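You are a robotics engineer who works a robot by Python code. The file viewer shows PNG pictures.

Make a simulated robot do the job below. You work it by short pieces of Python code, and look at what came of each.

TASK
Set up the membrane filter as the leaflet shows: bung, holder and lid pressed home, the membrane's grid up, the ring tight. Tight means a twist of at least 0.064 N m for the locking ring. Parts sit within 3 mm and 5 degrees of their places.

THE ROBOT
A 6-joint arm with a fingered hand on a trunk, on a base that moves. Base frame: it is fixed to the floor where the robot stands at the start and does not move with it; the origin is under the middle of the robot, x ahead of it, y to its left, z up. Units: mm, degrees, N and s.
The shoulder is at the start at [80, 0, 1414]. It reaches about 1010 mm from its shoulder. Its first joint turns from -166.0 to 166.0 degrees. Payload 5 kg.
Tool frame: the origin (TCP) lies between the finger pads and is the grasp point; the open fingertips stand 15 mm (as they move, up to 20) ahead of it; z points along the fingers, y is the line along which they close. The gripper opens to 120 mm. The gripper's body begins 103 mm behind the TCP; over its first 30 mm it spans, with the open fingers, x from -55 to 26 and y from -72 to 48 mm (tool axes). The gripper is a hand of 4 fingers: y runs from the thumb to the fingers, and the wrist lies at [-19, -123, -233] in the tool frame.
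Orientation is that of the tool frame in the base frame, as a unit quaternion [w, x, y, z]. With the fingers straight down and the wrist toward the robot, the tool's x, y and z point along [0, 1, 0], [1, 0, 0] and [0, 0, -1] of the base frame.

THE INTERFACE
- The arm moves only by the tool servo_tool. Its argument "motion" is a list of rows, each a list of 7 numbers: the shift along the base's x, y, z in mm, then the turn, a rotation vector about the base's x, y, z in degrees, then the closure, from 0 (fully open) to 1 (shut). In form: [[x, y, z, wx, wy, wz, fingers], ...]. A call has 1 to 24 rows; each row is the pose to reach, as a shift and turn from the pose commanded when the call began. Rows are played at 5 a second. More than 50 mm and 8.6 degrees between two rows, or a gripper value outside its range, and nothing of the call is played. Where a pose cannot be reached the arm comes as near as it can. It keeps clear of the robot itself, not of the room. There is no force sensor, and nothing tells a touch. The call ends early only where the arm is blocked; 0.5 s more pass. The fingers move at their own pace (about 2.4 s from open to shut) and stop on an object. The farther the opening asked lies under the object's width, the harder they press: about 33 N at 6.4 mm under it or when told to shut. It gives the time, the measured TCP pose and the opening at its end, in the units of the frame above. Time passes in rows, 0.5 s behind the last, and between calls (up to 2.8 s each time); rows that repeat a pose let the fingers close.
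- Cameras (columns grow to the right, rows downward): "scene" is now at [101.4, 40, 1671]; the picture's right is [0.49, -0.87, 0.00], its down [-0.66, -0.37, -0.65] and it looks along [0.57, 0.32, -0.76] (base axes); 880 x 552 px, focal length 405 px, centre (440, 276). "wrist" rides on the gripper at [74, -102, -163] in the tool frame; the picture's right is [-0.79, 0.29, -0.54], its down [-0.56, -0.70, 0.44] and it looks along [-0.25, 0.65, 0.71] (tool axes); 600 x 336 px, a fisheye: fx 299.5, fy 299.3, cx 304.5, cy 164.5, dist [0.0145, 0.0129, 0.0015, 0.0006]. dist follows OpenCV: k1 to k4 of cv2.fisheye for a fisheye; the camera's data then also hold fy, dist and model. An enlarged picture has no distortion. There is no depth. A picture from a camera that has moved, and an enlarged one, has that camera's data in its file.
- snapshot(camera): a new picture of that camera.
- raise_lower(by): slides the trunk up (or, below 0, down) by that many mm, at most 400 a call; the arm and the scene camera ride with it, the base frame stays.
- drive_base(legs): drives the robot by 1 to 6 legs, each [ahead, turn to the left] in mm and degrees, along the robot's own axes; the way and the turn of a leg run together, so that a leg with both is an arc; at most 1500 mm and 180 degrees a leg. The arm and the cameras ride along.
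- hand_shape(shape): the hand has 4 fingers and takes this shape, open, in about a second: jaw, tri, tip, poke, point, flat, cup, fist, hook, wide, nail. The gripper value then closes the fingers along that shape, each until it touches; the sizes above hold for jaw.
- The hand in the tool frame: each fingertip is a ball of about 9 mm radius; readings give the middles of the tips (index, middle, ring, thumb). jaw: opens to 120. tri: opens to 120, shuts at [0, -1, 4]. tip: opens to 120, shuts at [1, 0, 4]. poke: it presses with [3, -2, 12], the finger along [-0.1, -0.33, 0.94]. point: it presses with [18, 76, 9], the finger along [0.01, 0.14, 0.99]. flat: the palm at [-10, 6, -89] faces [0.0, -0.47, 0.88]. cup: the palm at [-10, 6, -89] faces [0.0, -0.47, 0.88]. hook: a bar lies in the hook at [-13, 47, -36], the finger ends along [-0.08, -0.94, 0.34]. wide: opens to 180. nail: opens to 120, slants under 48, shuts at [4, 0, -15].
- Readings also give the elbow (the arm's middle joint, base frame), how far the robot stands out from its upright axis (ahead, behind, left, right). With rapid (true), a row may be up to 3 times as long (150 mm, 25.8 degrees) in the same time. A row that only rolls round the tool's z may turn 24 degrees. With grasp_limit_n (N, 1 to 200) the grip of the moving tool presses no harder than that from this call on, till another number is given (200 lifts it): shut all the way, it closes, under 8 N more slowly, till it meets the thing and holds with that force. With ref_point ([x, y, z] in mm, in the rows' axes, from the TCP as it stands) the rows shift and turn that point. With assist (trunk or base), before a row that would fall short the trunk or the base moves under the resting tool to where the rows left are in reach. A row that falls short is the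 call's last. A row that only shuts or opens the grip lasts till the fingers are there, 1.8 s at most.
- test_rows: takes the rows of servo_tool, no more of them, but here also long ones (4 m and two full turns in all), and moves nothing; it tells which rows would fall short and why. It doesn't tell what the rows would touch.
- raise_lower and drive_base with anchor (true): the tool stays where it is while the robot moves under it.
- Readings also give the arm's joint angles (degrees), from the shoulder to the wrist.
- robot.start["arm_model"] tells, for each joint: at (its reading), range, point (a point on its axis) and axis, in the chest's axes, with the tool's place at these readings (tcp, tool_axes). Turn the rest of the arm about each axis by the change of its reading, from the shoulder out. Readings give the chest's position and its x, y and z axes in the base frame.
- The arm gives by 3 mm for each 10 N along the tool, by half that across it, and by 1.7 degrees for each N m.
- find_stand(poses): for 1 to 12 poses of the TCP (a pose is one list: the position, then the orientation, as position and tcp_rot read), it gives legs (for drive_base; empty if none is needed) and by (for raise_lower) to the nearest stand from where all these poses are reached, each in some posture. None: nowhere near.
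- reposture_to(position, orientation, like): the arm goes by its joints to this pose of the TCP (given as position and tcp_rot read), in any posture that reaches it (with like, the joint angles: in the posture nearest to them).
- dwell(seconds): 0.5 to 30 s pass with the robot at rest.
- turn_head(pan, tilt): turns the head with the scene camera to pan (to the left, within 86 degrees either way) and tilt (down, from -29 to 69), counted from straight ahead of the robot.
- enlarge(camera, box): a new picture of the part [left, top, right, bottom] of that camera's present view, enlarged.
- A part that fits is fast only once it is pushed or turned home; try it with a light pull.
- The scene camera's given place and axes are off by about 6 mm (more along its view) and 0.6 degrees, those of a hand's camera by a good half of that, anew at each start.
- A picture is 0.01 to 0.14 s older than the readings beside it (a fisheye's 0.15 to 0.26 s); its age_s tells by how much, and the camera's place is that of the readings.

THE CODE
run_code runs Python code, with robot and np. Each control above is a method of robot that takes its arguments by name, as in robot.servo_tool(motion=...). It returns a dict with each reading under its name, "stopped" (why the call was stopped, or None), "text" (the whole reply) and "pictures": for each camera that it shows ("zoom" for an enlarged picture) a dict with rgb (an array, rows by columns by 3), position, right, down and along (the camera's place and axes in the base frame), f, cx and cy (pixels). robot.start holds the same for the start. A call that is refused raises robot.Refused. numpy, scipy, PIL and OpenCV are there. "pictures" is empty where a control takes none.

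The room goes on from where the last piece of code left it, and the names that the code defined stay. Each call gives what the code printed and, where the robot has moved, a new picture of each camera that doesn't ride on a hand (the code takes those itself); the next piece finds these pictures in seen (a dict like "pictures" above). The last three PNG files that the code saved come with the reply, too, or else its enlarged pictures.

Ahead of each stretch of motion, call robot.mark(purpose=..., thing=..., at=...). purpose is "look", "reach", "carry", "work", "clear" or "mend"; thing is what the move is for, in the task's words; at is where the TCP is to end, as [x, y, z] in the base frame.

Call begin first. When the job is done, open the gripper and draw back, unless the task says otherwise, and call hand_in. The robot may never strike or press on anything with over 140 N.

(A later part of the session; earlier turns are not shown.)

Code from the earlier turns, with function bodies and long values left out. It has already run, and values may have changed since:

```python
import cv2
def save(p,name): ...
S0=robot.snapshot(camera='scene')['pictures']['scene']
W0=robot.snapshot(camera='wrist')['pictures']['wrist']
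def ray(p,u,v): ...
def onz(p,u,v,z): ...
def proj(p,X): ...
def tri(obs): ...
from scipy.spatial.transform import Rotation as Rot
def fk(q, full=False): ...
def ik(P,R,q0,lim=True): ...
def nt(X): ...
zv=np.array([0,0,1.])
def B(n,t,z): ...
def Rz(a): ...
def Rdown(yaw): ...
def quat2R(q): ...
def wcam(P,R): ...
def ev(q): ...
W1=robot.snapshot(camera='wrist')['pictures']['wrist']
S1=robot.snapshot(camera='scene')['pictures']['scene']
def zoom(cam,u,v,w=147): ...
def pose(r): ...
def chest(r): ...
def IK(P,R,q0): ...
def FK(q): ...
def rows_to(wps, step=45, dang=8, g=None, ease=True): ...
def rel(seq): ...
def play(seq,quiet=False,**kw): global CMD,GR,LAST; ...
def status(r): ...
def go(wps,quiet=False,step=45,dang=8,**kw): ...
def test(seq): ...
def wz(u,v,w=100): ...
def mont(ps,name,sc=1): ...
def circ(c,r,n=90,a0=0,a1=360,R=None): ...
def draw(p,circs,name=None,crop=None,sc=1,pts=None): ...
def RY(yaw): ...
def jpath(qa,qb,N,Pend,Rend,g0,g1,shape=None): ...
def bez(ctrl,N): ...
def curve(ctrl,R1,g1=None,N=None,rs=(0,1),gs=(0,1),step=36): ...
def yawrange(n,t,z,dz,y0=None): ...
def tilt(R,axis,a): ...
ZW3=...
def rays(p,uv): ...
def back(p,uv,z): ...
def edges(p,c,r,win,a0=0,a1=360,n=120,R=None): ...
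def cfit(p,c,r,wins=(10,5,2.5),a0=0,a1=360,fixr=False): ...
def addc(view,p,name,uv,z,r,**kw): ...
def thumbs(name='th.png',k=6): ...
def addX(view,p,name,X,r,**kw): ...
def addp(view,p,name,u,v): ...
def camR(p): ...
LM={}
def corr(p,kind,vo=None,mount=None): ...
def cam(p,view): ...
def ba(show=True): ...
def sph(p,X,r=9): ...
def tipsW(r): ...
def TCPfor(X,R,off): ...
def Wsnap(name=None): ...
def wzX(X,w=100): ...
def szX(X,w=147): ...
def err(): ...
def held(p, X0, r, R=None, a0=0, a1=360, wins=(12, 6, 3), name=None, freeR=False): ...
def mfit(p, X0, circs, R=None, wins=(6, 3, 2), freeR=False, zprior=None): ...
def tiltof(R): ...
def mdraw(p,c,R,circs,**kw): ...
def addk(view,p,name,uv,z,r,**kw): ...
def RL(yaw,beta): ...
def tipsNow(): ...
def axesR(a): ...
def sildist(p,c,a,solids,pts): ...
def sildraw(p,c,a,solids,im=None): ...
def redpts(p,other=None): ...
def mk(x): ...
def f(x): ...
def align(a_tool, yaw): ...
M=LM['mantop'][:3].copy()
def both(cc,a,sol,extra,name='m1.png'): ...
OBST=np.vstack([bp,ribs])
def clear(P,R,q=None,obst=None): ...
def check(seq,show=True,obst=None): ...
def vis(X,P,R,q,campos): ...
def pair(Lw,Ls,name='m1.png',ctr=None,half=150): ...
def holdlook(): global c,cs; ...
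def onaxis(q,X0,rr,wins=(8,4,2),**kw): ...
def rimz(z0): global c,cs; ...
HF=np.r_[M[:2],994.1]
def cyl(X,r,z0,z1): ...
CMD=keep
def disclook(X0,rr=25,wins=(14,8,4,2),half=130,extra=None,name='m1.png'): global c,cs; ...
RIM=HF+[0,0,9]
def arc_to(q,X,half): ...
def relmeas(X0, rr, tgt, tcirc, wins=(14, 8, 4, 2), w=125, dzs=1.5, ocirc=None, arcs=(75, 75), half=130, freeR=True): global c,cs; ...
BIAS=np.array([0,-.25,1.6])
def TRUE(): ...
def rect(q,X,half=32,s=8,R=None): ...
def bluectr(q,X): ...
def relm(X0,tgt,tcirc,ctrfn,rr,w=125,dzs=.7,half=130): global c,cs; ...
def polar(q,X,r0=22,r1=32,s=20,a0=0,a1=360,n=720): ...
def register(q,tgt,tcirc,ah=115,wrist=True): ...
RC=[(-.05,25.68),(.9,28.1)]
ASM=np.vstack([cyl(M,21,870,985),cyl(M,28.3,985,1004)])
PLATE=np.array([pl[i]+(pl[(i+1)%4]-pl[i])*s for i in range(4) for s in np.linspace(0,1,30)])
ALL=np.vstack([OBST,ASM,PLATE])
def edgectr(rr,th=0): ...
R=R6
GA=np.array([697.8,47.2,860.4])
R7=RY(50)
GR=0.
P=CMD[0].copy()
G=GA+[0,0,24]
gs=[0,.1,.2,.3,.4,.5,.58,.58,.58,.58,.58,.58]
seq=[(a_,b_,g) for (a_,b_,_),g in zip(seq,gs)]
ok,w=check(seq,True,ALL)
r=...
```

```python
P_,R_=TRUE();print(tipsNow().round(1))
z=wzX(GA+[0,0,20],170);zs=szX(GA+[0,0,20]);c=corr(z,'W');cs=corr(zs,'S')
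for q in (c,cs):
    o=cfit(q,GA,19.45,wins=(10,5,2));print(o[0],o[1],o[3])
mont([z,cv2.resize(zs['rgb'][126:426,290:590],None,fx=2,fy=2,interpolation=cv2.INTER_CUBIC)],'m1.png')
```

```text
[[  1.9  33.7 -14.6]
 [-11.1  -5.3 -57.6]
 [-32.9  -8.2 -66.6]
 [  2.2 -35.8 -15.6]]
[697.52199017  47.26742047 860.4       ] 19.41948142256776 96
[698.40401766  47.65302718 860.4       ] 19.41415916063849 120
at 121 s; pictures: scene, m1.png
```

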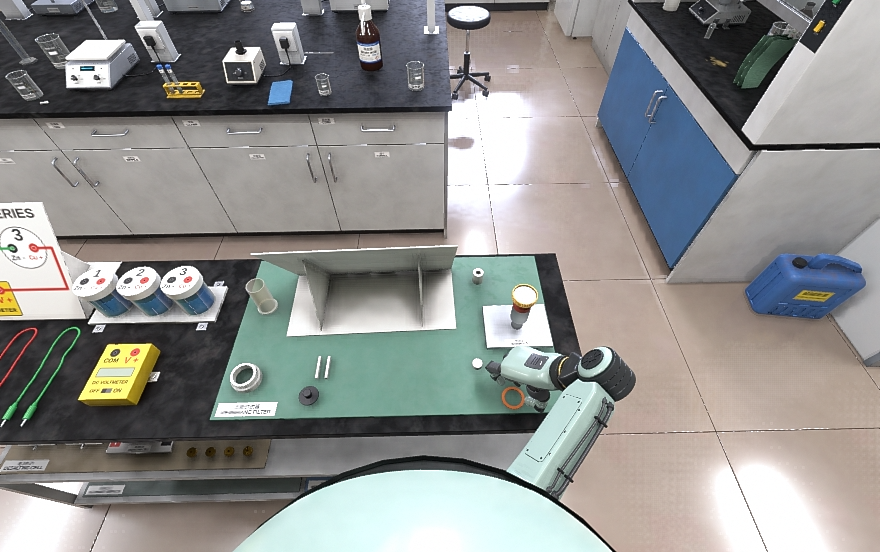

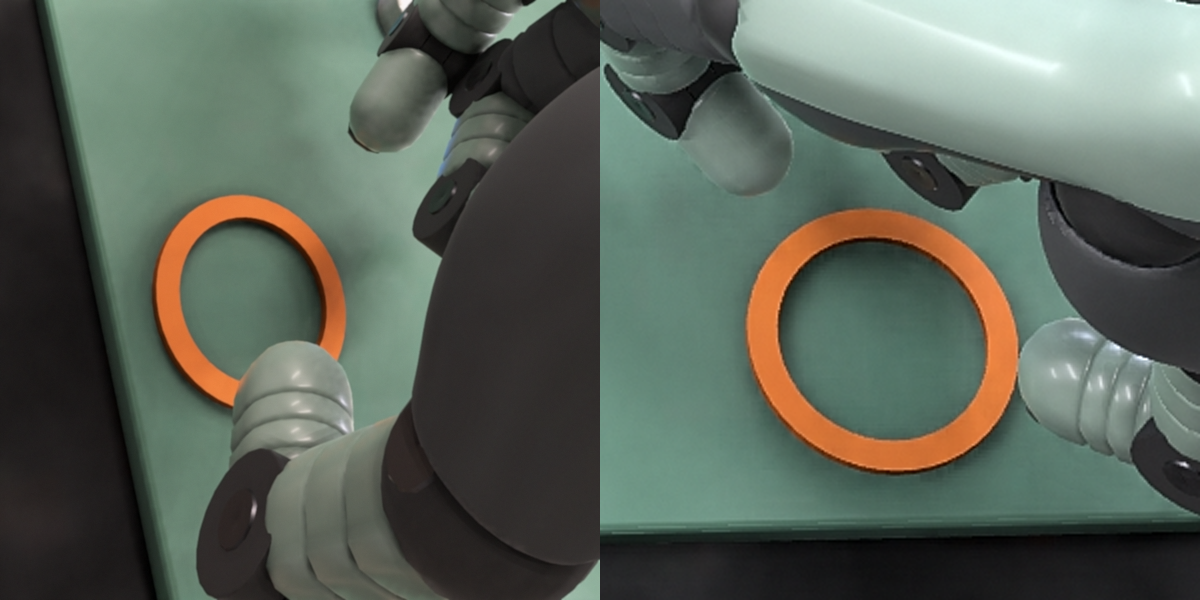

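```python
def wtrue(p):
    P_,R_=TRUE();q=dict(p);q['position']=P_+R_@np.array([74,-102,-163.]);return corr(q,'W')
ti=np.array([1.5,33.9,-12.8]);zi=wzX(P_+R_@ti,56);ci=wtrue(zi)
L=[sph(ci,P_+R_@ti)]
for dy,dz in ((0,9),(-3,9),(-6,9),(0,11),(-3,11),(-6,11)):
    L.append(np.array([P_+R_@(ti+[dx,dy,dz]) for dx in np.linspace(-4,4,5)]))
draw(ci,L,'m1.png');
```

```text
at 121 s; pictures: m1.png
```

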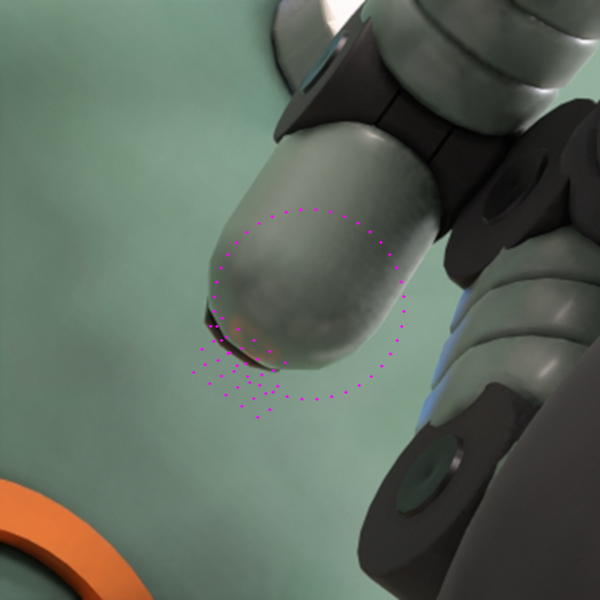

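```python
GA=np.array([698.1,47.4,860.4]);GG=TCPfor([GA[0],GA[1],853.3],R7,[2.2,-.6,0])-BIAS
r=play([(GG+[0,0,k],R7,.58) for k in (22,13,6,2,0)]+[(GG,R7,1.)],grasp_limit_n=5)
```

```text
t 123.4 pos [699.8  46.8 854.4] err [-0.6 -0.6  2.7] rot err [ 0.09 -0.13  0.23] w 40.0 tips [[3.0, 29.6, -14.6], [-11.1, -4.3, -63.8], [-33.6, -7.0, -72.7], [2.7, -32.5, -16.1]] q [41.3, 5.4, 0.0, 90.4, 37.4, -95.7, -88.0] chest [212.5, 73.9, 1492.9]
at 123 s; pictures: scene
```

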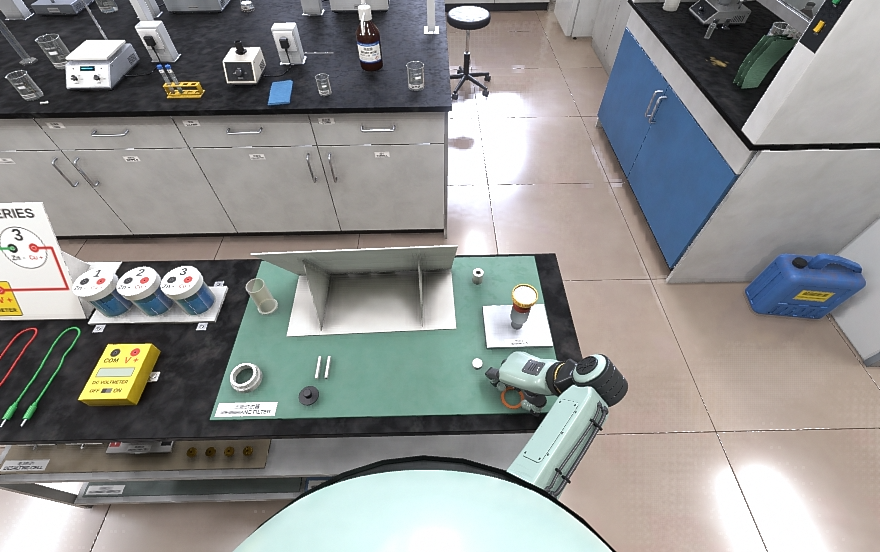

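```python
print(tipsNow().round(1));o=disclook(GA,25,half=150)
```

```text
[[  2.6  28.8 -15.3]
 [-10.6  -5.7 -66.3]
 [-33.   -7.3 -74.3]
 [  3.3 -32.1 -17.3]]
w [697.67  48.4  860.41] tilt [-0.36 -0.3 ] (102, 104) tool [ 2.57  0.69 -6.01]
s [698.27  49.11 860.4 ] tilt [0.13 1.1 ] (92, 100) tool [ 2.28  1.57 -6.  ]
at 123 s; pictures: scene, m1.png
```

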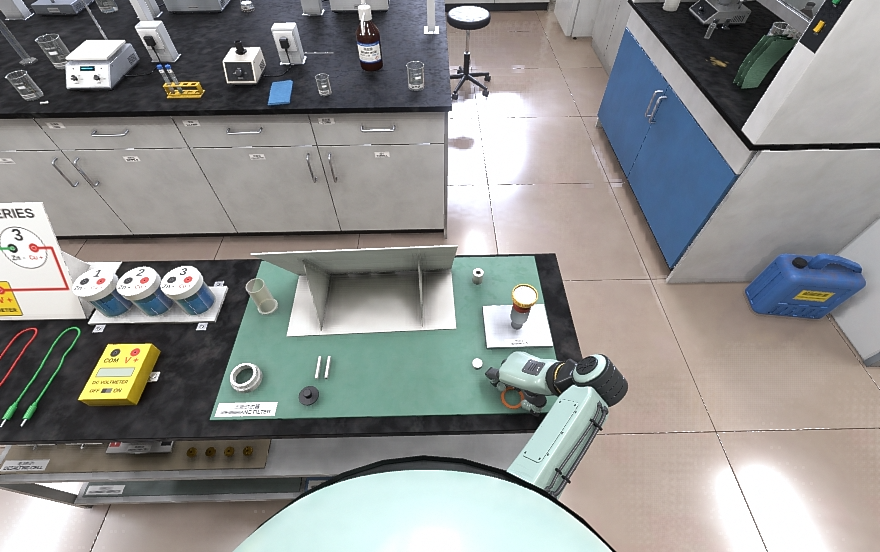

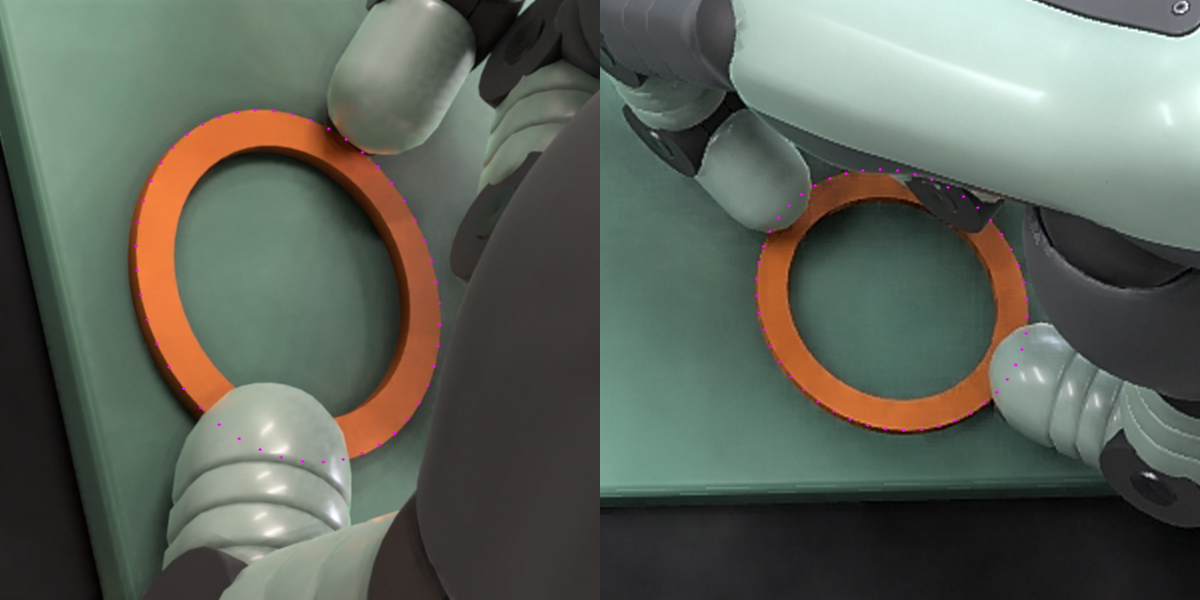

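```python
P=CMD[0].copy();robot.mark(purpose='carry',thing='gasket',at=[880,72,1003])
r=play([(P+[0,0,k],R7,1.) for k in (3,8,14)])
```

```text
t 124.4 pos [700.   47.3 867.1] err [-0.4 -0.1  1.4] rot err [ 0.09 -0.13  0.11] w 39.3 tips [[3.0, 29.6, -14.6], [-11.2, -3.9, -67.0], [-33.1, -5.8, -75.2], [2.7, -32.5, -16.1]] q [41.3, 5.4, 0.0, 92.7, 37.5, -97.5, -86.6] chest [212.9, 73.8, 1492.9]
at 124 s; pictures: scene
```

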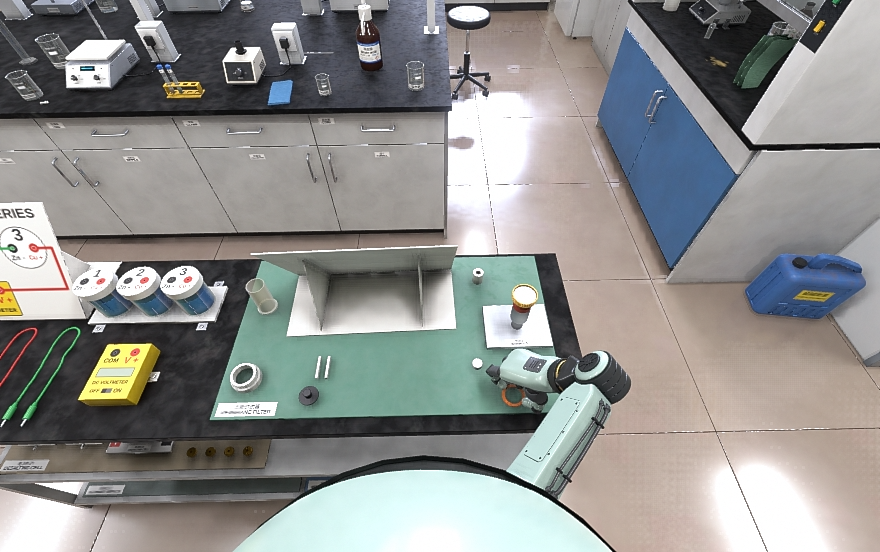

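```python
P_,R_=TRUE();ogk=np.array([2.5,.7,-6.5]);print(tipsNow().round(1));o=disclook(P_+R_@ogk,25,half=150)
```

```text
[[  2.6  28.8 -15.3]
 [-11.2  -4.4 -68.3]
 [-32.6  -6.3 -76.3]
 [  3.3 -32.1 -17.3]]
w [697.77  47.9  873.81] tilt [-0.18  0.29] (98, 99) tool [ 2.28 -0.28 -6.72]
s [698.43  48.78 873.8 ] tilt [-0.43  2.79] (94, 96) tool [ 2.    0.79 -6.7 ]
at 124 s; pictures: scene, m1.png
```

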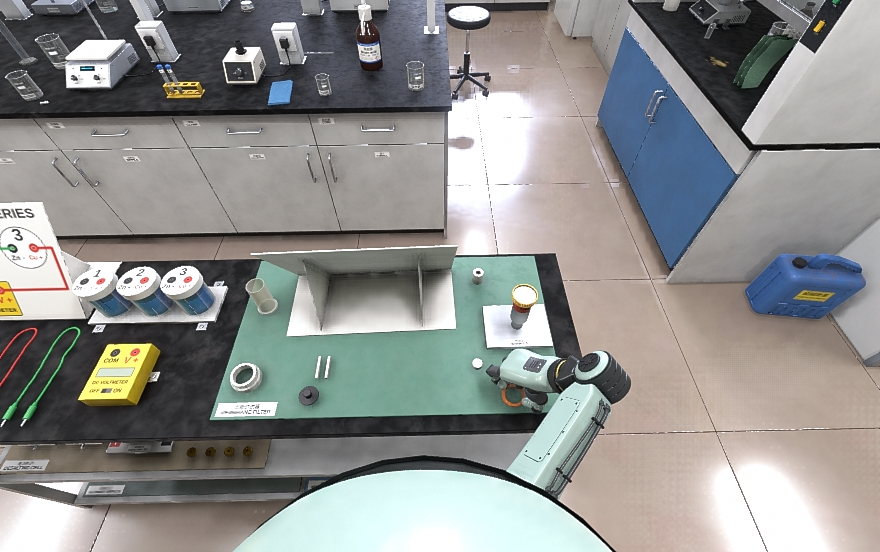

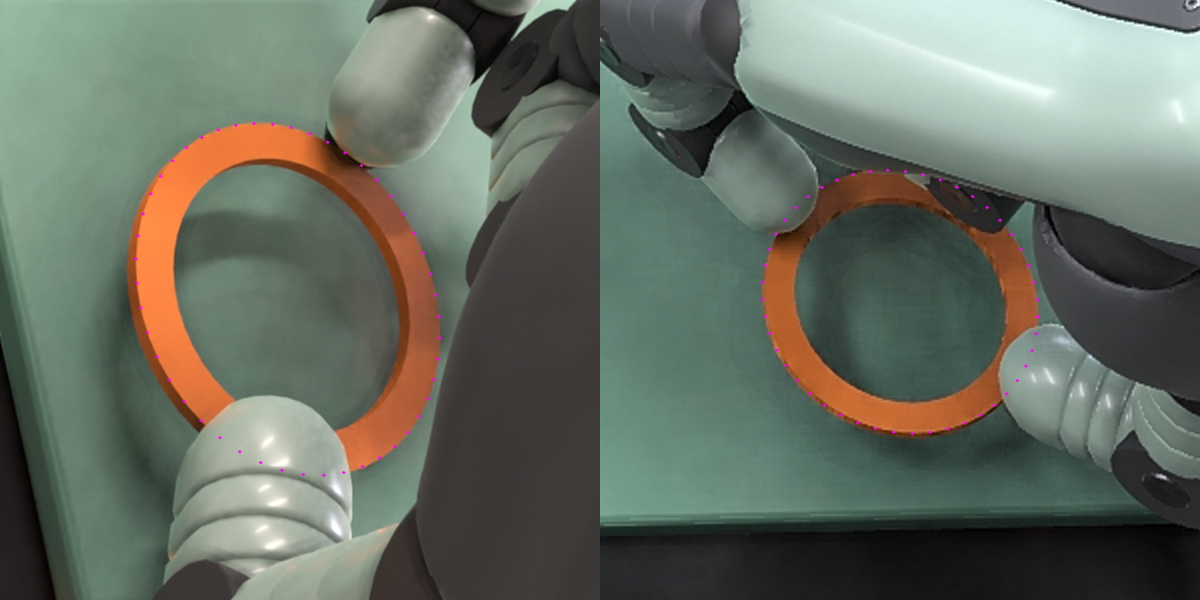

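```python
T=TCPfor(RIM+[0,0,8],R7,ogk)-BIAS
seq=curve([CMD[0]+B(0,0,90),CMD[0]+B(70,-10,185),T+B(-15,0,28),T],R7,N=14)
ok,w=check(seq,True,ALL)
if ok: r=play(seq)
```

```text
[ 683. -164.  878.] [ 41.   5.  95.  38. -99. -85.] e 0.0 clear 66 9 step 13 0.0 1.0
[ 685. -165.  894.] [  41.    6.   97.   38. -101.  -84.] e 0.0 clear 77 9 step 16 0.0 1.0
[ 689. -165.  912.] [  41.    7.   99.   38. -103.  -81.] e 0.0 clear 75 9 step 19 0.0 1.0
[ 696. -166.  932.] [  40.    8.  100.   39. -105.  -79.] e 0.0 clear 66 9 step 21 0.0 1.0
[ 707. -168.  952.] [  40.   10.  101.   39. -107.  -77.] e 0.0 clear 56 9 step 23 0.0 1.0
[ 720. -171.  972.] [  39.   12.  102.   39. -108.  -74.] e 0.0 clear 47 9 step 24 0.0 1.0
[ 738. -174.  991.] [  38.   15.  101.   40. -109.  -72.] e 0.0 clear 42 9 step 25 0.0 1.0
[ 758. -177. 1005.] [  37.   18.   99.   40. -110.  -71.] e 0.0 clear 42 9 step 25 0.0 1.0
[ 779. -181. 1016.] [  35.   21.   96.   39. -109.  -70.] e 0.0 clear 33 14 step 24 0.0 1.0
[ 801. -186. 1021.] [  34.   24.   92.   39. -108.  -69.] e 0.0 clear 18 14 step 23 0.0 1.0
[ 822. -189. 1022.] [  34.   27.   88.   39. -106.  -70.] e 0.0 clear 9 14 step 21 0.0 1.0
[ 840. -193. 1019.] [  33.   29.   84.   38. -104.  -71.] e 0.0 clear 3 14 step 19 0.0 1.0
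[ 854. -195. 1012.] [  32.   31.   80.   38. -102.  -72.] e 0.0 clear 0 14 step 16 0.0 1.0
[ 862. -196. 1003.] [  32.   32.   77.   37. -100.  -73.] e 0.0 clear 4 13 step 13 0.0 1.0
ok True worst clearance 0
t 127.6 pos [ 881.3   70.8 1004.1] err [-0.2 -0.   1.1] rot err [0.13 0.09 0.23] w 39.7 tips [[3.0, 29.6, -14.6], [-11.2, -3.9, -67.0], [-33.1, -5.8, -75.2], [2.7, -32.5, -16.1]] q [31.8, 31.9, 0.0, 76.3, 37.4, -100.0, -72.8] chest [213.1, 73.8, 1492.9]
at 128 s; pictures: scene
```

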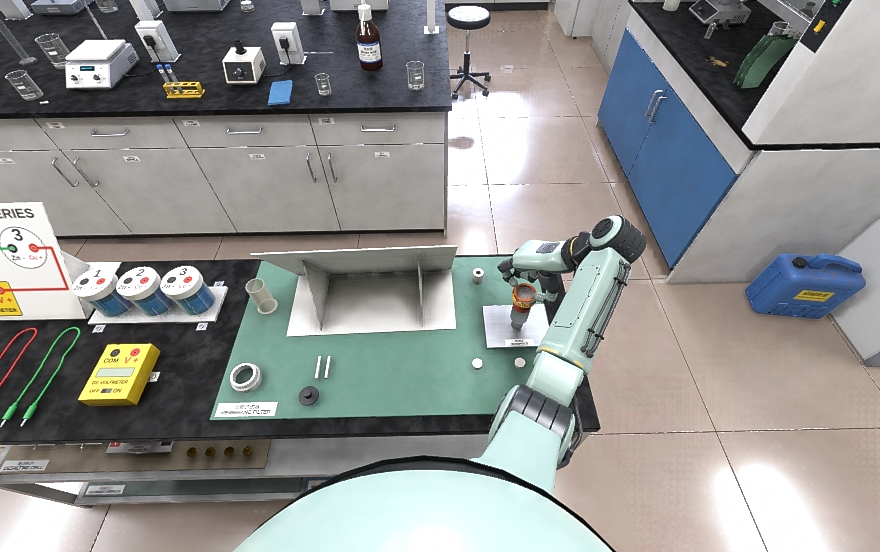

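```python
def gasctr(q,X):
    a=np.degrees(np.arctan2(*(q['position']-X)[1::-1]));best=None
    for dx in (-1.5,0,1.5):
        for dy in (-1.5,0,1.5):
            h=mfit(q,X+[dx,dy,0],[(0,25,a+90,a+270),(0,19.43,a-90,a+90),(-2.5,19.43,a+110,a+250)],wins=(5,3,2) if q['f']<2000 else (2.5,2,1.5),zprior=X[2])
            if best is None or h[2][0]>best[2][0]:best=h
    print('   n',best[2]);return best[0]
P_,R_=TRUE();x=relm(P_+R_@ogk,RIM,RC,gasctr,25,dzs=1.5)
```

```text
n (138, 144)
w cam shift [0.18 0.4  0.  ] (84, 92) offset [-0.53  0.8   7.98]
   n (133, 133)
s cam shift [ 0.24 -0.09  0.  ] (111, 112) offset [-0.15  1.05  8.  ]
offset [-0.16  1.03  7.62] sd [0.27 0.14 0.43] res [ 0.  -0.6  0.1  0.8 -0.3] tool xy [0.55 0.89]
at 128 s; pictures: m1.png
```

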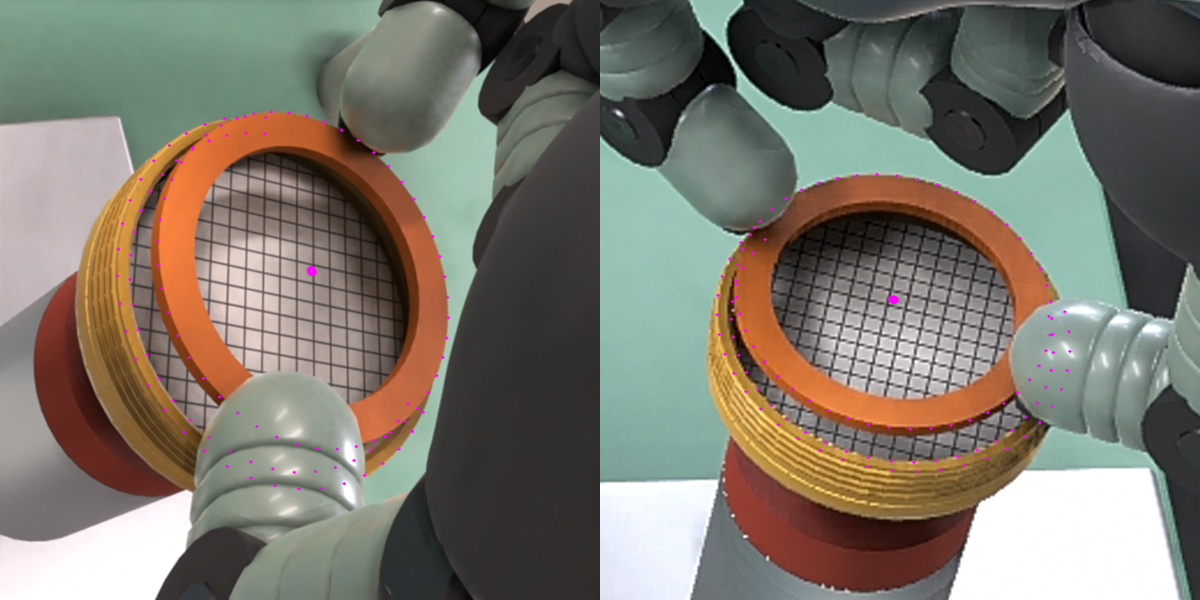

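```python
R=R7;P=CMD[0]+[.15,-.85,-3.1]
r=play([(P+[0,0,1],R,1.),(P,R,1.),(P,R,1.),(P,R,.56)])
```

```text
t 129.3 pos [ 881.8   69.7 1000.7] err [ 0.1 -0.3  0.8] rot err [ 0.09 -0.13  0.11] w 52.1 tips [[1.8, 34.3, -11.2], [-10.3, -5.3, -57.8], [-32.4, -7.9, -66.3], [2.8, -36.9, -12.5]] q [31.9, 31.8, 0.0, 76.1, 37.4, -99.7, -73.2] chest [212.9, 73.8, 1492.9]
at 129 s; pictures: scene
```

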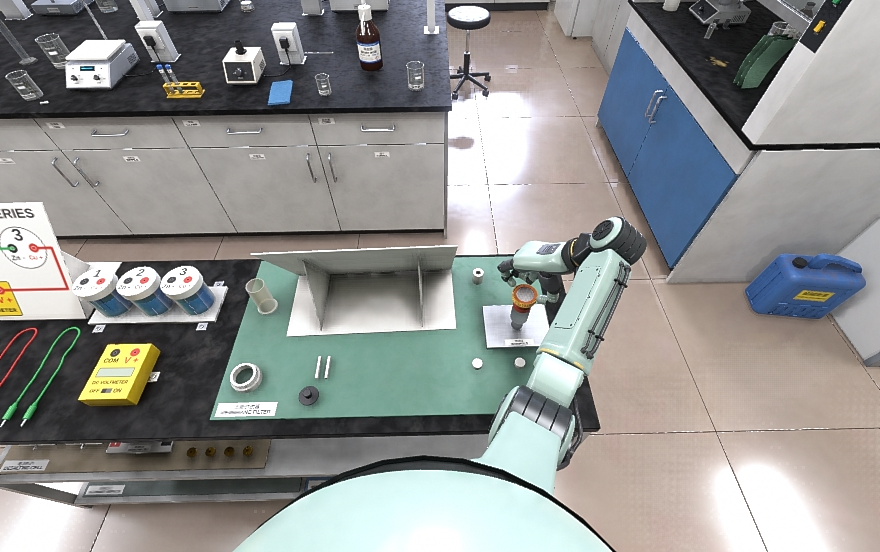

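```python
x=relm(HF+[0,0,6.5],RIM,RC,lambda q,X:X,19.43)
```

```text
w cam shift [ 1.92 -0.58 -0.  ] (101, 105) offset [ 0.   0.  -2.5]
s cam shift [ 0.09 -0.11 -0.  ] (128, 128) offset [ 0.   0.  -2.5]
offset [-0.   0.  -2.5] sd [0.25 0.13 0.39] res [-0. -0.  0. -0.  0.] tool xy [ 0. -0.]
at 129 s; pictures: m1.png
```

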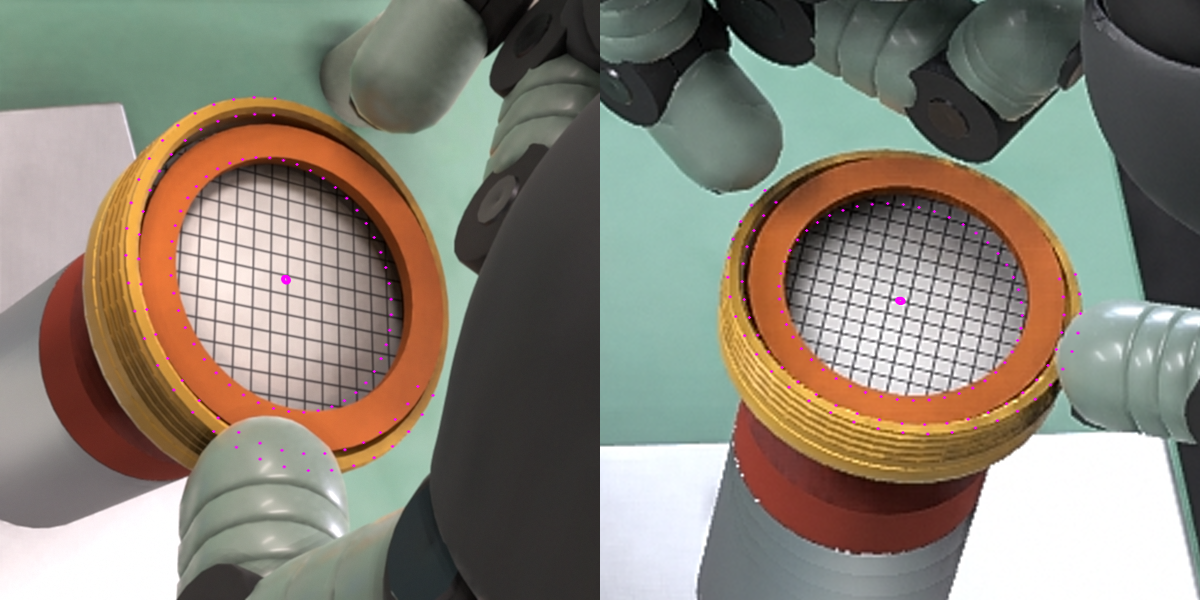

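```python
def gaspose(X0):
    a=[np.degrees(np.arctan2(*(q['position']-X0)[1::-1])) for q in (c,cs)];best=None
    CC=[[(0,25,k+90,k+270),(0,19.43,0,360),(-2.5,19.43,k+110,k+250)] for k in a]
    for az in range(-90,91,30):
        u=np.array([np.cos(np.radians(az)),np.sin(np.radians(az)),0]);Rg=Rot.from_rotvec(np.cross(u,zv)*np.radians(6)).as_matrix()
        h=mfit([c,cs],X0+u*.8,CC,R=Rg,freeR=True,wins=(5,3,2))
        if best is None or h[2][0]>best[2][0]:best=h
    return best
h=gaspose(HF+[0,0,9]);nrm=h[1][:,2];u=-nrm[:2]/np.linalg.norm(nrm[:2])
print((h[0]-HF).round(2),tiltof(h[1]),h[2],'high side azimuth',np.degrees(np.arctan2(u[1],u[0])),'in tool',(R.T@np.r_[u,0]).round(2))
L=[circ(h[0],25,48,R=h[1]),circ(h[0],19.43,48,R=h[1])];pair(L,L,ctr=RIM,half=100)
```

```text
[ 0.37 -0.56  9.36] [-6.18  1.92] (355, 370) high side azimuth -17.30654283460205 in tool [-1.    0.09  0.  ]
at 129 s; pictures: m1.png
```

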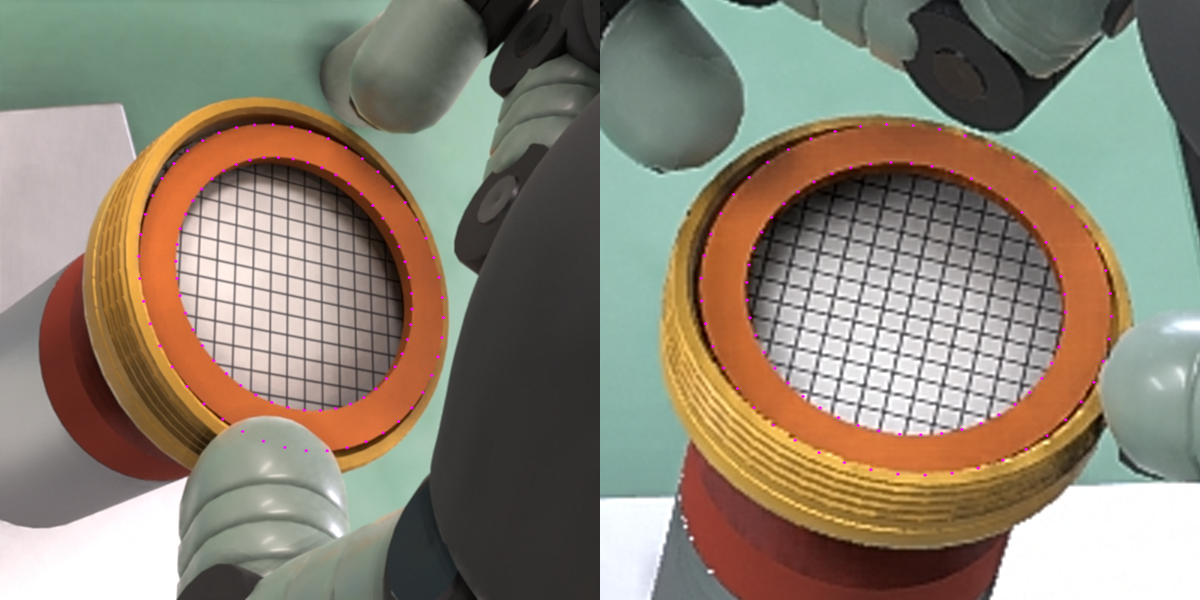

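```python
nail=np.array([1.8,31.2,-.8]);tg=HF+R@np.array([-20.3,2,0])
def at_(z,inw=0): return TCPfor(np.r_[tg[:2],z]+R[:,0]*inw,R,nail)-BIAS
robot.mark(purpose='mend',thing='gasket',at=at_(1003.5).round().tolist())
P=CMD[0].copy();g=GR
seq=[(P+[0,0,6],R,g),(P+(at_(1012)-P)*[.3,.3,1],R,g),(P+(at_(1012)-P)*[.75,.75,1],R,g),(at_(1011),R,g),(at_(1008),R,g),(at_(1005.5,.3),R,g),(at_(1003.3,1.3),R,g),(at_(1003.3,1.5),R,g),(at_(1008,1.5),R,g),(at_(1016,1.5),R,g)]
r=play(seq)
```

```text
t 131.6 pos [ 886.9   36.8 1014.3] err [-0.4 -0.7  0.7] rot err [ 0.09 -0.13  0.11] w 52.5 tips [[1.8, 34.3, -11.2], [-11.4, -4.1, -56.6], [-32.4, -7.9, -66.3], [2.8, -36.9, -12.5]] q [34.9, 34.4, 0.0, 73.8, 37.9, -101.6, -75.2] chest [212.8, 73.7, 1492.9]
at 132 s; pictures: scene
```

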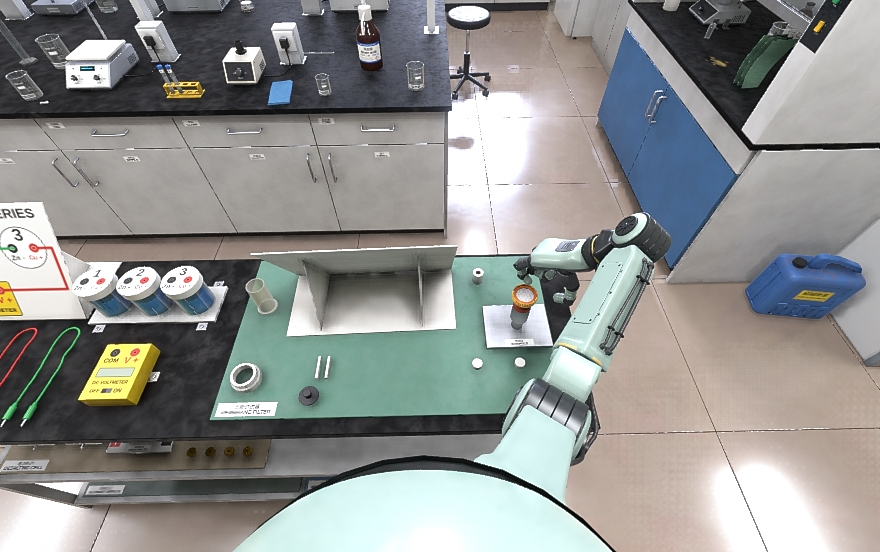

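```python
x=relm(HF+[0,0,6.5],RIM,RC,lambda q,X:X,19.43)
a=[np.degrees(np.arctan2(*(q['position']-HF)[1::-1])) for q in (c,cs)]
h=mfit([c,cs],HF+[0,0,6.5],[[(0,19.43,0,360),(-2.5,19.43,k+110,k+250)] for k in a],freeR=True,wins=(6,3,2));print((h[0]-HF).round(2),tiltof(h[1]),h[2])
L=[circ(h[0],25,48,R=h[1]),circ(h[0],19.43,48,R=h[1])];pair(L,L,ctr=RIM,half=100)
```

```text
w cam shift [ 0.64 -2.19 -0.  ] (76, 83) offset [ 0.   0.  -2.5]
s cam shift [ 0.07 -0.01 -0.  ] (127, 130) offset [ 0.   0.  -2.5]
offset [-0.  -0.  -2.5] sd [0.18 0.14 0.33] res [0. 0. 0. 0. 0.] tool xy [ 0. -0.]
[0.38 0.04 6.11] [ 1.88 -2.34] (208, 238)
at 132 s; pictures: m1.png
```

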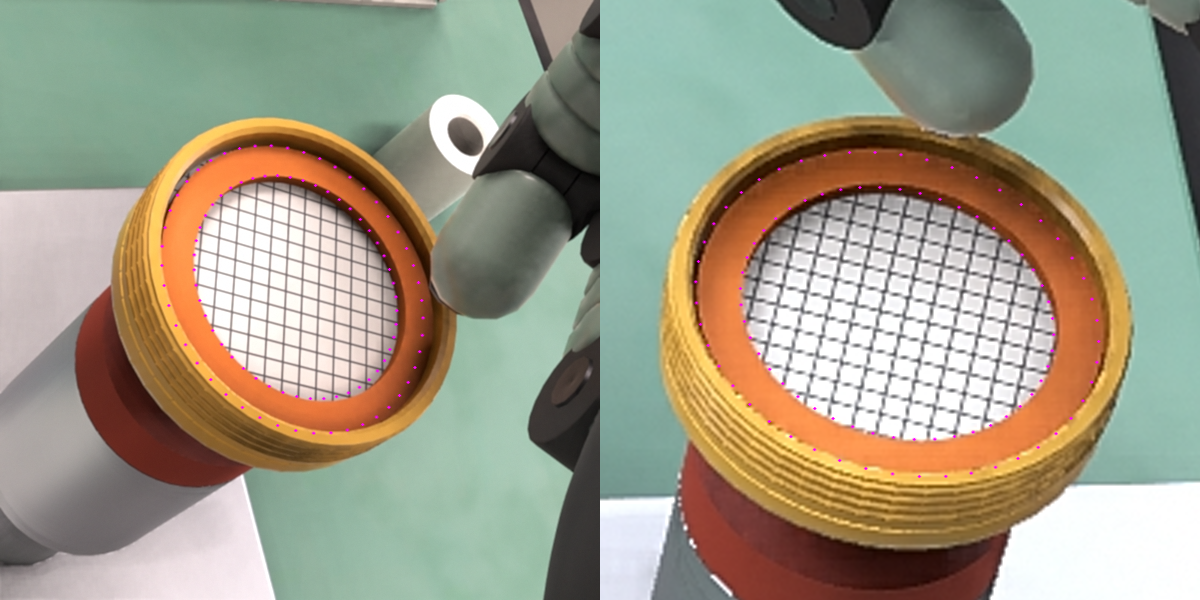

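```python
C3,e=tri([(corr(S0,'S'),282,188),(corr(S1,'S'),162,259),(corr(W1,'W'),308,96),(corr(W0,'W'),204,20)]);print(nt(C3),e)
C2_,e=tri([(corr(S0,'S'),247,184),(corr(S1,'S'),116,260),(corr(W1,'W'),265,65)]);print(nt(C2_),e)
CELLS=np.vstack([cyl(C3,42,860,C3[2]+8),cyl(C2_,42,860,C3[2]+8),cyl(C3,20,C3[2],C3[2]+8)])
FT=LM['funtop'][:3].copy();ALL=np.vstack([OBST,ASM,PLATE,CELLS])
c_=cam(ZW3['funnel'],'W3');draw(c_,[(FT,22),(FT,20),(np.r_[FT[:2],857.9],25),(np.r_[FT[:2],862],25)],'m1.png')
for lean in (0,-15,-25,-35,-45):
    out=[]
    for yaw in (-10,0,10,20,30,40,50,60,75,90):
        Rr=RL(yaw,lean);Pp=TCPfor(FT-[0,0,14],Rr,[0,-2,4]);q,e=IK(Pp,Rr,[-35,45,0,40,0,-70,0])
        if e<.5: out.append((yaw,round(min(clear(Pp,Rr,q,ALL)[0],clear(Pp+[0,0,40],Rr,None,ALL)[0])),round(q[3])))
    print(lean,out)
    out=[]
    for yaw in (-60,-40,-20,0,20,40,60,75,90):
        Rr=RL(yaw,lean);Pp=np.r_[M[:2],1100];q,e=IK(Pp,Rr,[15,20,0,100,0,-90,0]);q2,e2=IK(Pp-[0,0,15],Rr,q)
        if e<.5: out.append((yaw,round(clear(Pp-[0,0,15],Rr,q2)[0]),round(q[5]),vis(RIM,Pp,Rr,q,cs['position'])[0]))
    print('    place',out)
```

```text
[959. 631. 954.] [array([-0.8,  0.8]), array([ 1.1, -0.1]), array([ 0.3, -0.4]), array([ 0.3, -0.6])]
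[959. 738. 954.] [array([-0.3,  0.9]), array([ 0.4, -0. ]), array([ 0.8, -1. ])]
0 [(-10, 5, 30), (0, 4, 39), (10, -2, 44), (20, -15, 46), (30, -28, 46), (40, -37, 44), (50, -36, 39), (60, -26, 31)]
    place [(-60, 105, -103, 18), (-40, 121, -98, -25), (-20, 137, -96, -25), (0, 129, -97, 20), (20, 110, -101, 34), (40, 94, -107, 48), (60, 84, -114, 60)]
-15 [(20, 28, 34), (30, 17, 42), (40, 4, 46), (50, -11, 48), (60, -24, 48), (75, -40, 43), (90, -34, 32)]
    place [(-60, 82, -107, 32), (-40, 89, -100, 19), (-20, 118, -95, -5), (0, 112, -93, -49), (20, 96, -95, 3), (40, 83, -100, 22), (60, 79, -108, 60), (75, 84, -114, 63)]
-25 [(30, 42, 34), (40, 30, 44), (50, 17, 49), (60, 4, 52), (75, -17, 53), (90, -35, 48)]
    place [(-60, 64, -108, 32), (-40, 63, -100, 19), (-20, 96, -93, 14), (0, 96, -89, -15), (20, 88, -89, -25), (40, 77, -94, -2), (60, 77, -101, 61), (75, 84, -108, 60), (90, 89, -115, 54)]
-35 [(40, 53, 38), (50, 41, 48), (60, 27, 54), (75, 6, 58), (90, -15, 57)]
    place [(-60, 50, -109, 31), (-40, 34, -100, 19), (-20, 74, -91, 14), (0, 80, -84, 19), (20, 79, -82, -43), (40, 71, -86, 8), (60, 76, -94, 44), (75, 85, -101, 42), (90, 93, -110, 38)]
-45 [(40, 56, 24), (50, 49, 43), (60, 43, 53), (75, 30, 60), (90, 11, 62)]
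    place [(-60, 42, -110, 31), (-40, 3, -99, 18), (-20, 55, -88, 14), (0, 65, -79, 15), (20, 66, -73, -40), (40, 67, -75, -43), (60, 75, -85, 17), (75, 86, -94, 23), (90, 96, -103, 19)]
at 132 s; pictures: m1.png
```

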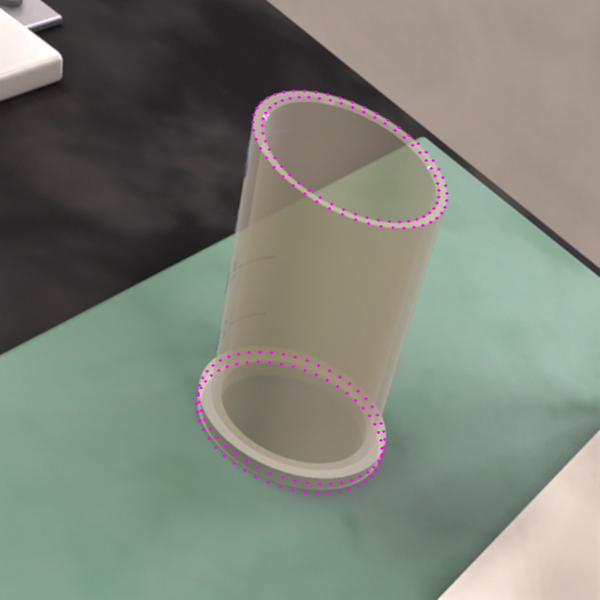

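```python
R8=RL(37,-30);GF=TCPfor(FT-[0,0,15],R8,[0,-2,4])-BIAS
pre=GF-R8[:,2]*50
P=CMD[0].copy()
seq=curve([P+B(-90,20,25),B(660,100,1020),B(680,520,1010),B(860,500,1000),pre],R8,N=22,rs=(.1,.8))
gs=np.clip(GR-.1*np.maximum(0,np.arange(22)-3),0,1);seq=[(a_,b_,g) for (a_,b_,_),g in zip(seq,gs)]
FUN=cyl(FT,23,858,954);ok,w=check(seq,True,np.vstack([ALL,FUN]))
```

```text
[ 837. -219. 1018.] [  35.   31.   80.   38. -104.  -73.] e 0.0 clear 13 14 step 23 0.0 0.56
[ 818. -200. 1022.] [  35.   27.   87.   39. -107.  -71.] e 0.0 clear 4 14 step 27 0.0 0.56
[ 801. -174. 1023.] [  33.   24.   94.   39. -108.  -68.] e 0.0 clear 27 14 step 31 0.0 0.56
[ 785. -143. 1024.] [  31.   19.  102.   38. -108.  -65.] e 0.0 clear 58 16 step 35 1.7 0.56
[ 770. -108. 1025.] [  28.   14.  109.   37. -107.  -62.] e 0.0 clear 75 9 step 38 2.1 0.46
[ 758.  -69. 1025.] [  24.    9.  116.   34. -104.  -59.] e 0.0 clear 74 9 step 41 2.2 0.36
[ 747.  -26. 1024.] [  18.    5.  122.   30. -101.  -55.] e 0.0 clear 84 9 step 44 2.4 0.26
[ 738.   19. 1023.] [ 10.   1. 126.  24. -97. -50.] e 0.0 clear 92 9 step 46 2.5 0.16
[ 731.   66. 1022.] [  0.  -2. 129.  17. -92. -43.] e 0.0 clear 99 9 step 48 2.6 0.06
[ 727.  115. 1020.] [-10.  -3. 130.   9. -88. -36.] e 0.0 clear 104 9 step 49 2.6 0.0
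[ 725.  164. 1019.] [-21.  -3. 128.   0. -86. -28.] e 0.0 clear 106 9 step 49 2.7 0.0
[ 726.  213. 1017.] [-31.  -1. 125.  -9. -85. -20.] e 0.0 clear 106 9 step 49 2.7 0.0
[ 730.  261. 1015.] [-39.   3. 120. -16. -84. -14.] e 0.0 clear 102 9 step 49 2.6 0.0
[ 738.  308. 1012.] [-45.   8. 113. -23. -84.  -8.] e 0.0 clear 96 9 step 48 2.6 0.0
[ 750.  353. 1010.] [-49.  13. 105. -28. -83.  -4.] e 0.0 clear 87 9 step 46 2.5 0.0
[ 767.  393. 1007.] [-52.  19.  95. -32. -81.   0.] e 0.0 clear 84 9 step 44 2.4 0.0
[ 788.  428. 1004.] [-53.  24.  85. -34. -78.   3.] e 0.0 clear 91 9 step 41 1.3 0.0
[ 814.  456. 1000.] [-53.  30.  76. -34. -74.   5.] e 0.0 clear 75 14 step 38 0.0 0.0
[844. 472. 997.] [-51.  35.  66. -35. -70.   7.] e 0.0 clear 58 14 step 35 0.0 0.0
[875. 478. 992.] [-50.  39.  58. -35. -65.   8.] e 0.0 clear 45 14 step 31 0.0 0.0
[902. 474. 988.] [-48.  42.  51. -35. -61.   8.] e 0.0 clear 35 14 step 27 0.0 0.0
[923. 466. 984.] [-46.  44.  47. -35. -58.   8.] e 0.0 clear 25 13 step 24 0.0 0.0
ok True worst clearance 4
at 132 s; pictures: none, as the robot has not moved
```

```python
robot.mark(purpose='reach',thing='funnel',at=GF.round().tolist())
r=play(seq);r=robot.hand_shape(shape='tip');LAST=r;GR=0.;status(r)
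```

```text
t 136.5 pos [741.1 720.8 985.1] err [-0.3  0.4  1.4] rot err [-0.11  0.06 -0.37] w 114.7 tips [[0.7, 67.2, 2.9], [-11.4, -4.1, -56.6], [-32.4, -7.9, -66.3], [0.0, -69.7, 1.2]] q [-45.7, 44.6, 0.0, 46.5, -34.4, -58.5, 8.0] chest [213.0, 74.3, 1492.0]
t 137.4 pos [740.8 719.8 984.6] err [-0.6 -0.6  0.9] rot err [ 0.1   0.11 -0.21] w 114.7 tips [[0.7, 67.2, 2.9], [-11.4, -4.1, -56.6], [-32.4, -7.9, -66.3], [0.0, -69.7, 1.2]] q [-45.6, 44.3, 0.0, 46.9, -34.4, -58.5, 7.9] chest [213.3, 75.0, 1491.7]
at 137 s; pictures: scene
```

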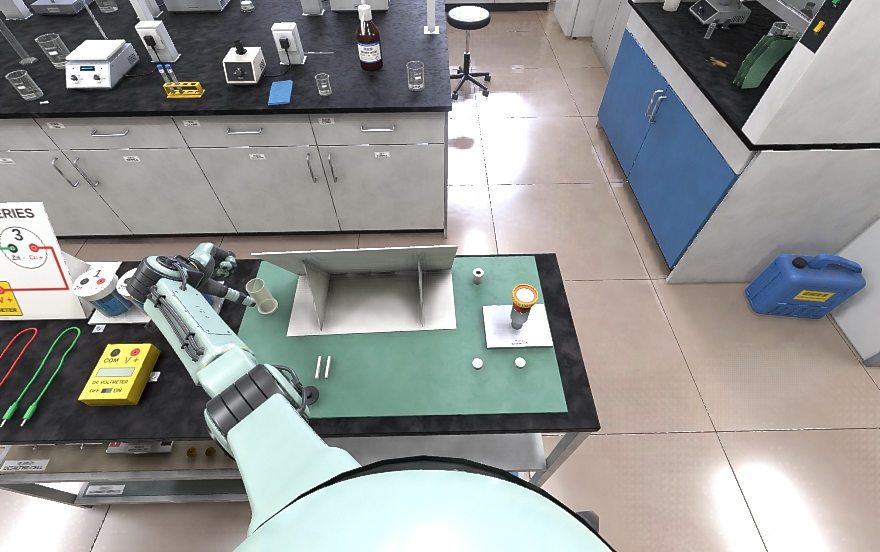

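```python
z=wzX(FT-[0,0,40],160);zs=szX(FT-[0,0,40]);c=corr(z,'W');cs=corr(zs,'S');ct=wtrue(z)
for q in (c,ct,cs):
    h=mfit(q,FT,[(0,22,0,360),(0,20,0,360)],wins=(6,4,2) if q is not cs else (2.5,2),zprior=FT[2]);print(h[0].round(2),h[2])
L=[(FT,22),(np.r_[FT[:2],857.9],25),(np.r_[FT[:2],863.5],25)];pair(L,L,ctr=FT-[0,0,45])
```

```text
[761.52 702.45 953.49] (201, 206)
[762.22 702.37 953.49] (79, 108)
[761.98 702.81 953.49] (182, 186)
at 137 s; pictures: m1.png
```

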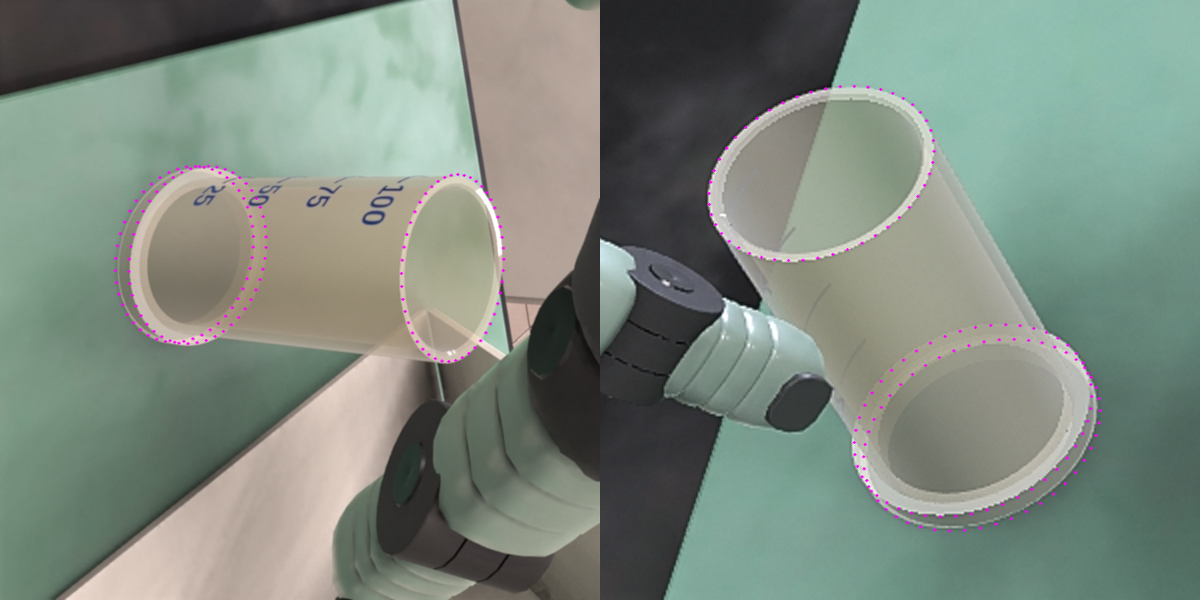

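```python
FT=np.array([762.0,702.6,953.5]);GF=TCPfor(FT-[0,0,15],R8,[0,-1,4])-BIAS
seq=curve([GF],R8,N=6);seq=[(a_,b_,g) for (a_,b_,_),g in zip(seq,(.08,.16,.24,.32,.40,.46))]
r=play(seq+[(GF,R8,.46),(GF,R8,1.)],grasp_limit_n=5)
```

```text
t 140.8 pos [760.8 704.8 942.8] err [-0.2 -0.   2.4] rot err [ 0.19  0.12 -0.05] w 40.4 tips [[1.2, 26.7, 4.6], [-11.0, -4.7, -61.4], [-33.3, -7.8, -71.0], [-0.4, -32.3, 2.3]] q [-43.4, 45.1, 0.0, 38.0, -36.6, -50.6, 11.5] chest [213.3, 75.0, 1491.7]
at 141 s; pictures: scene
```

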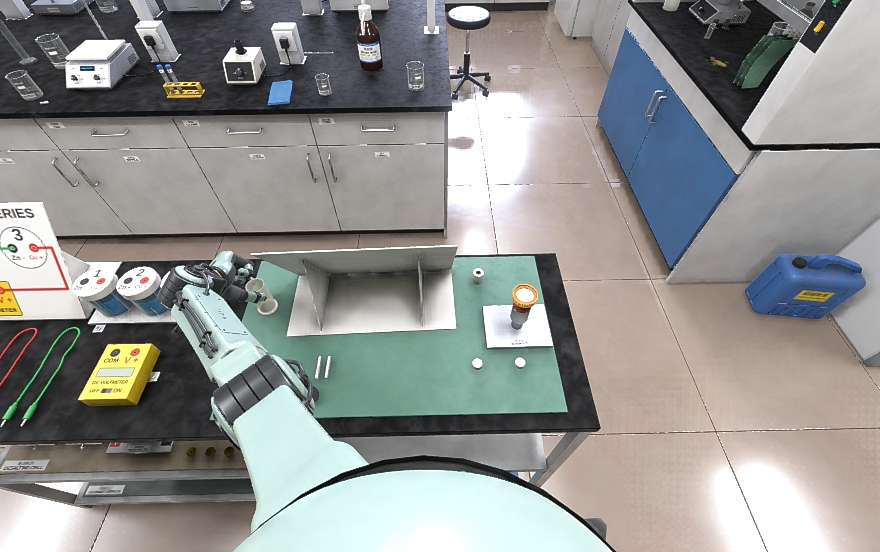

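```python
FC=[(0,22,0,360),(0,20,0,360),(-90,25,0,360)]
def funlook(X0,Rg=None,shift=None):
    global c,cs
    z=wzX(X0-[0,0,45],190);zs=szX(X0-[0,0,45]);c=wtrue(z);cs=corr(zs,'S');out=[]
    for q in (c,cs):
        best=None
        for d in ([0,0,0],[1.5,0,0],[-1.5,0,0],[0,1.5,0],[0,-1.5,0]):
            t=mfit(q,X0+d,FC[:2],wins=(5,3,2) if q is c else (3,2),zprior=X0[2])
            if best is None or t[2][0]>best[2][0]:best=t
        t=best;best=None
        for d in [[i,j,0] for i in (-3,-1.5,0,1.5,3) for j in (-3,-1.5,0,1.5,3)]:
            b=mfit(q,t[0]-[0,0,90]+d,[(0,25,0,360),(-5,20,0,360)],wins=(3,2),zprior=X0[2]-90)
            if best is None or b[2][0]>best[2][0]:best=b
        b=best;print('top',t[0].round(2),t[2],'flange',b[0].round(2),b[2],'tilt',np.degrees((t[0]-b[0])[:2]/90).round(2));out.append((t[0],b[0]))
    pair(*[[(t,22),(b,25),(b-[0,0,5],20)] for t,b in out],ctr=X0-[0,0,45]);return out
o=funlook(FT);print(tipsNow().round(1))
```

```text
top [759.38 702.47 953.49] (123, 133) flange [760.94 702.38 863.5 ] (148, 153) tilt [-0.99  0.06]
top [761.72 703.22 953.5 ] (152, 157) flange [762.   703.67 863.5 ] (137, 144) tilt [-0.18 -0.29]
[[  0.4  27.1   3.7]
 [-11.6  -4.2 -63.3]
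 [-33.5  -8.7 -72.6]
 [ -0.2 -32.3   1.7]]
at 141 s; pictures: scene, m1.png
```

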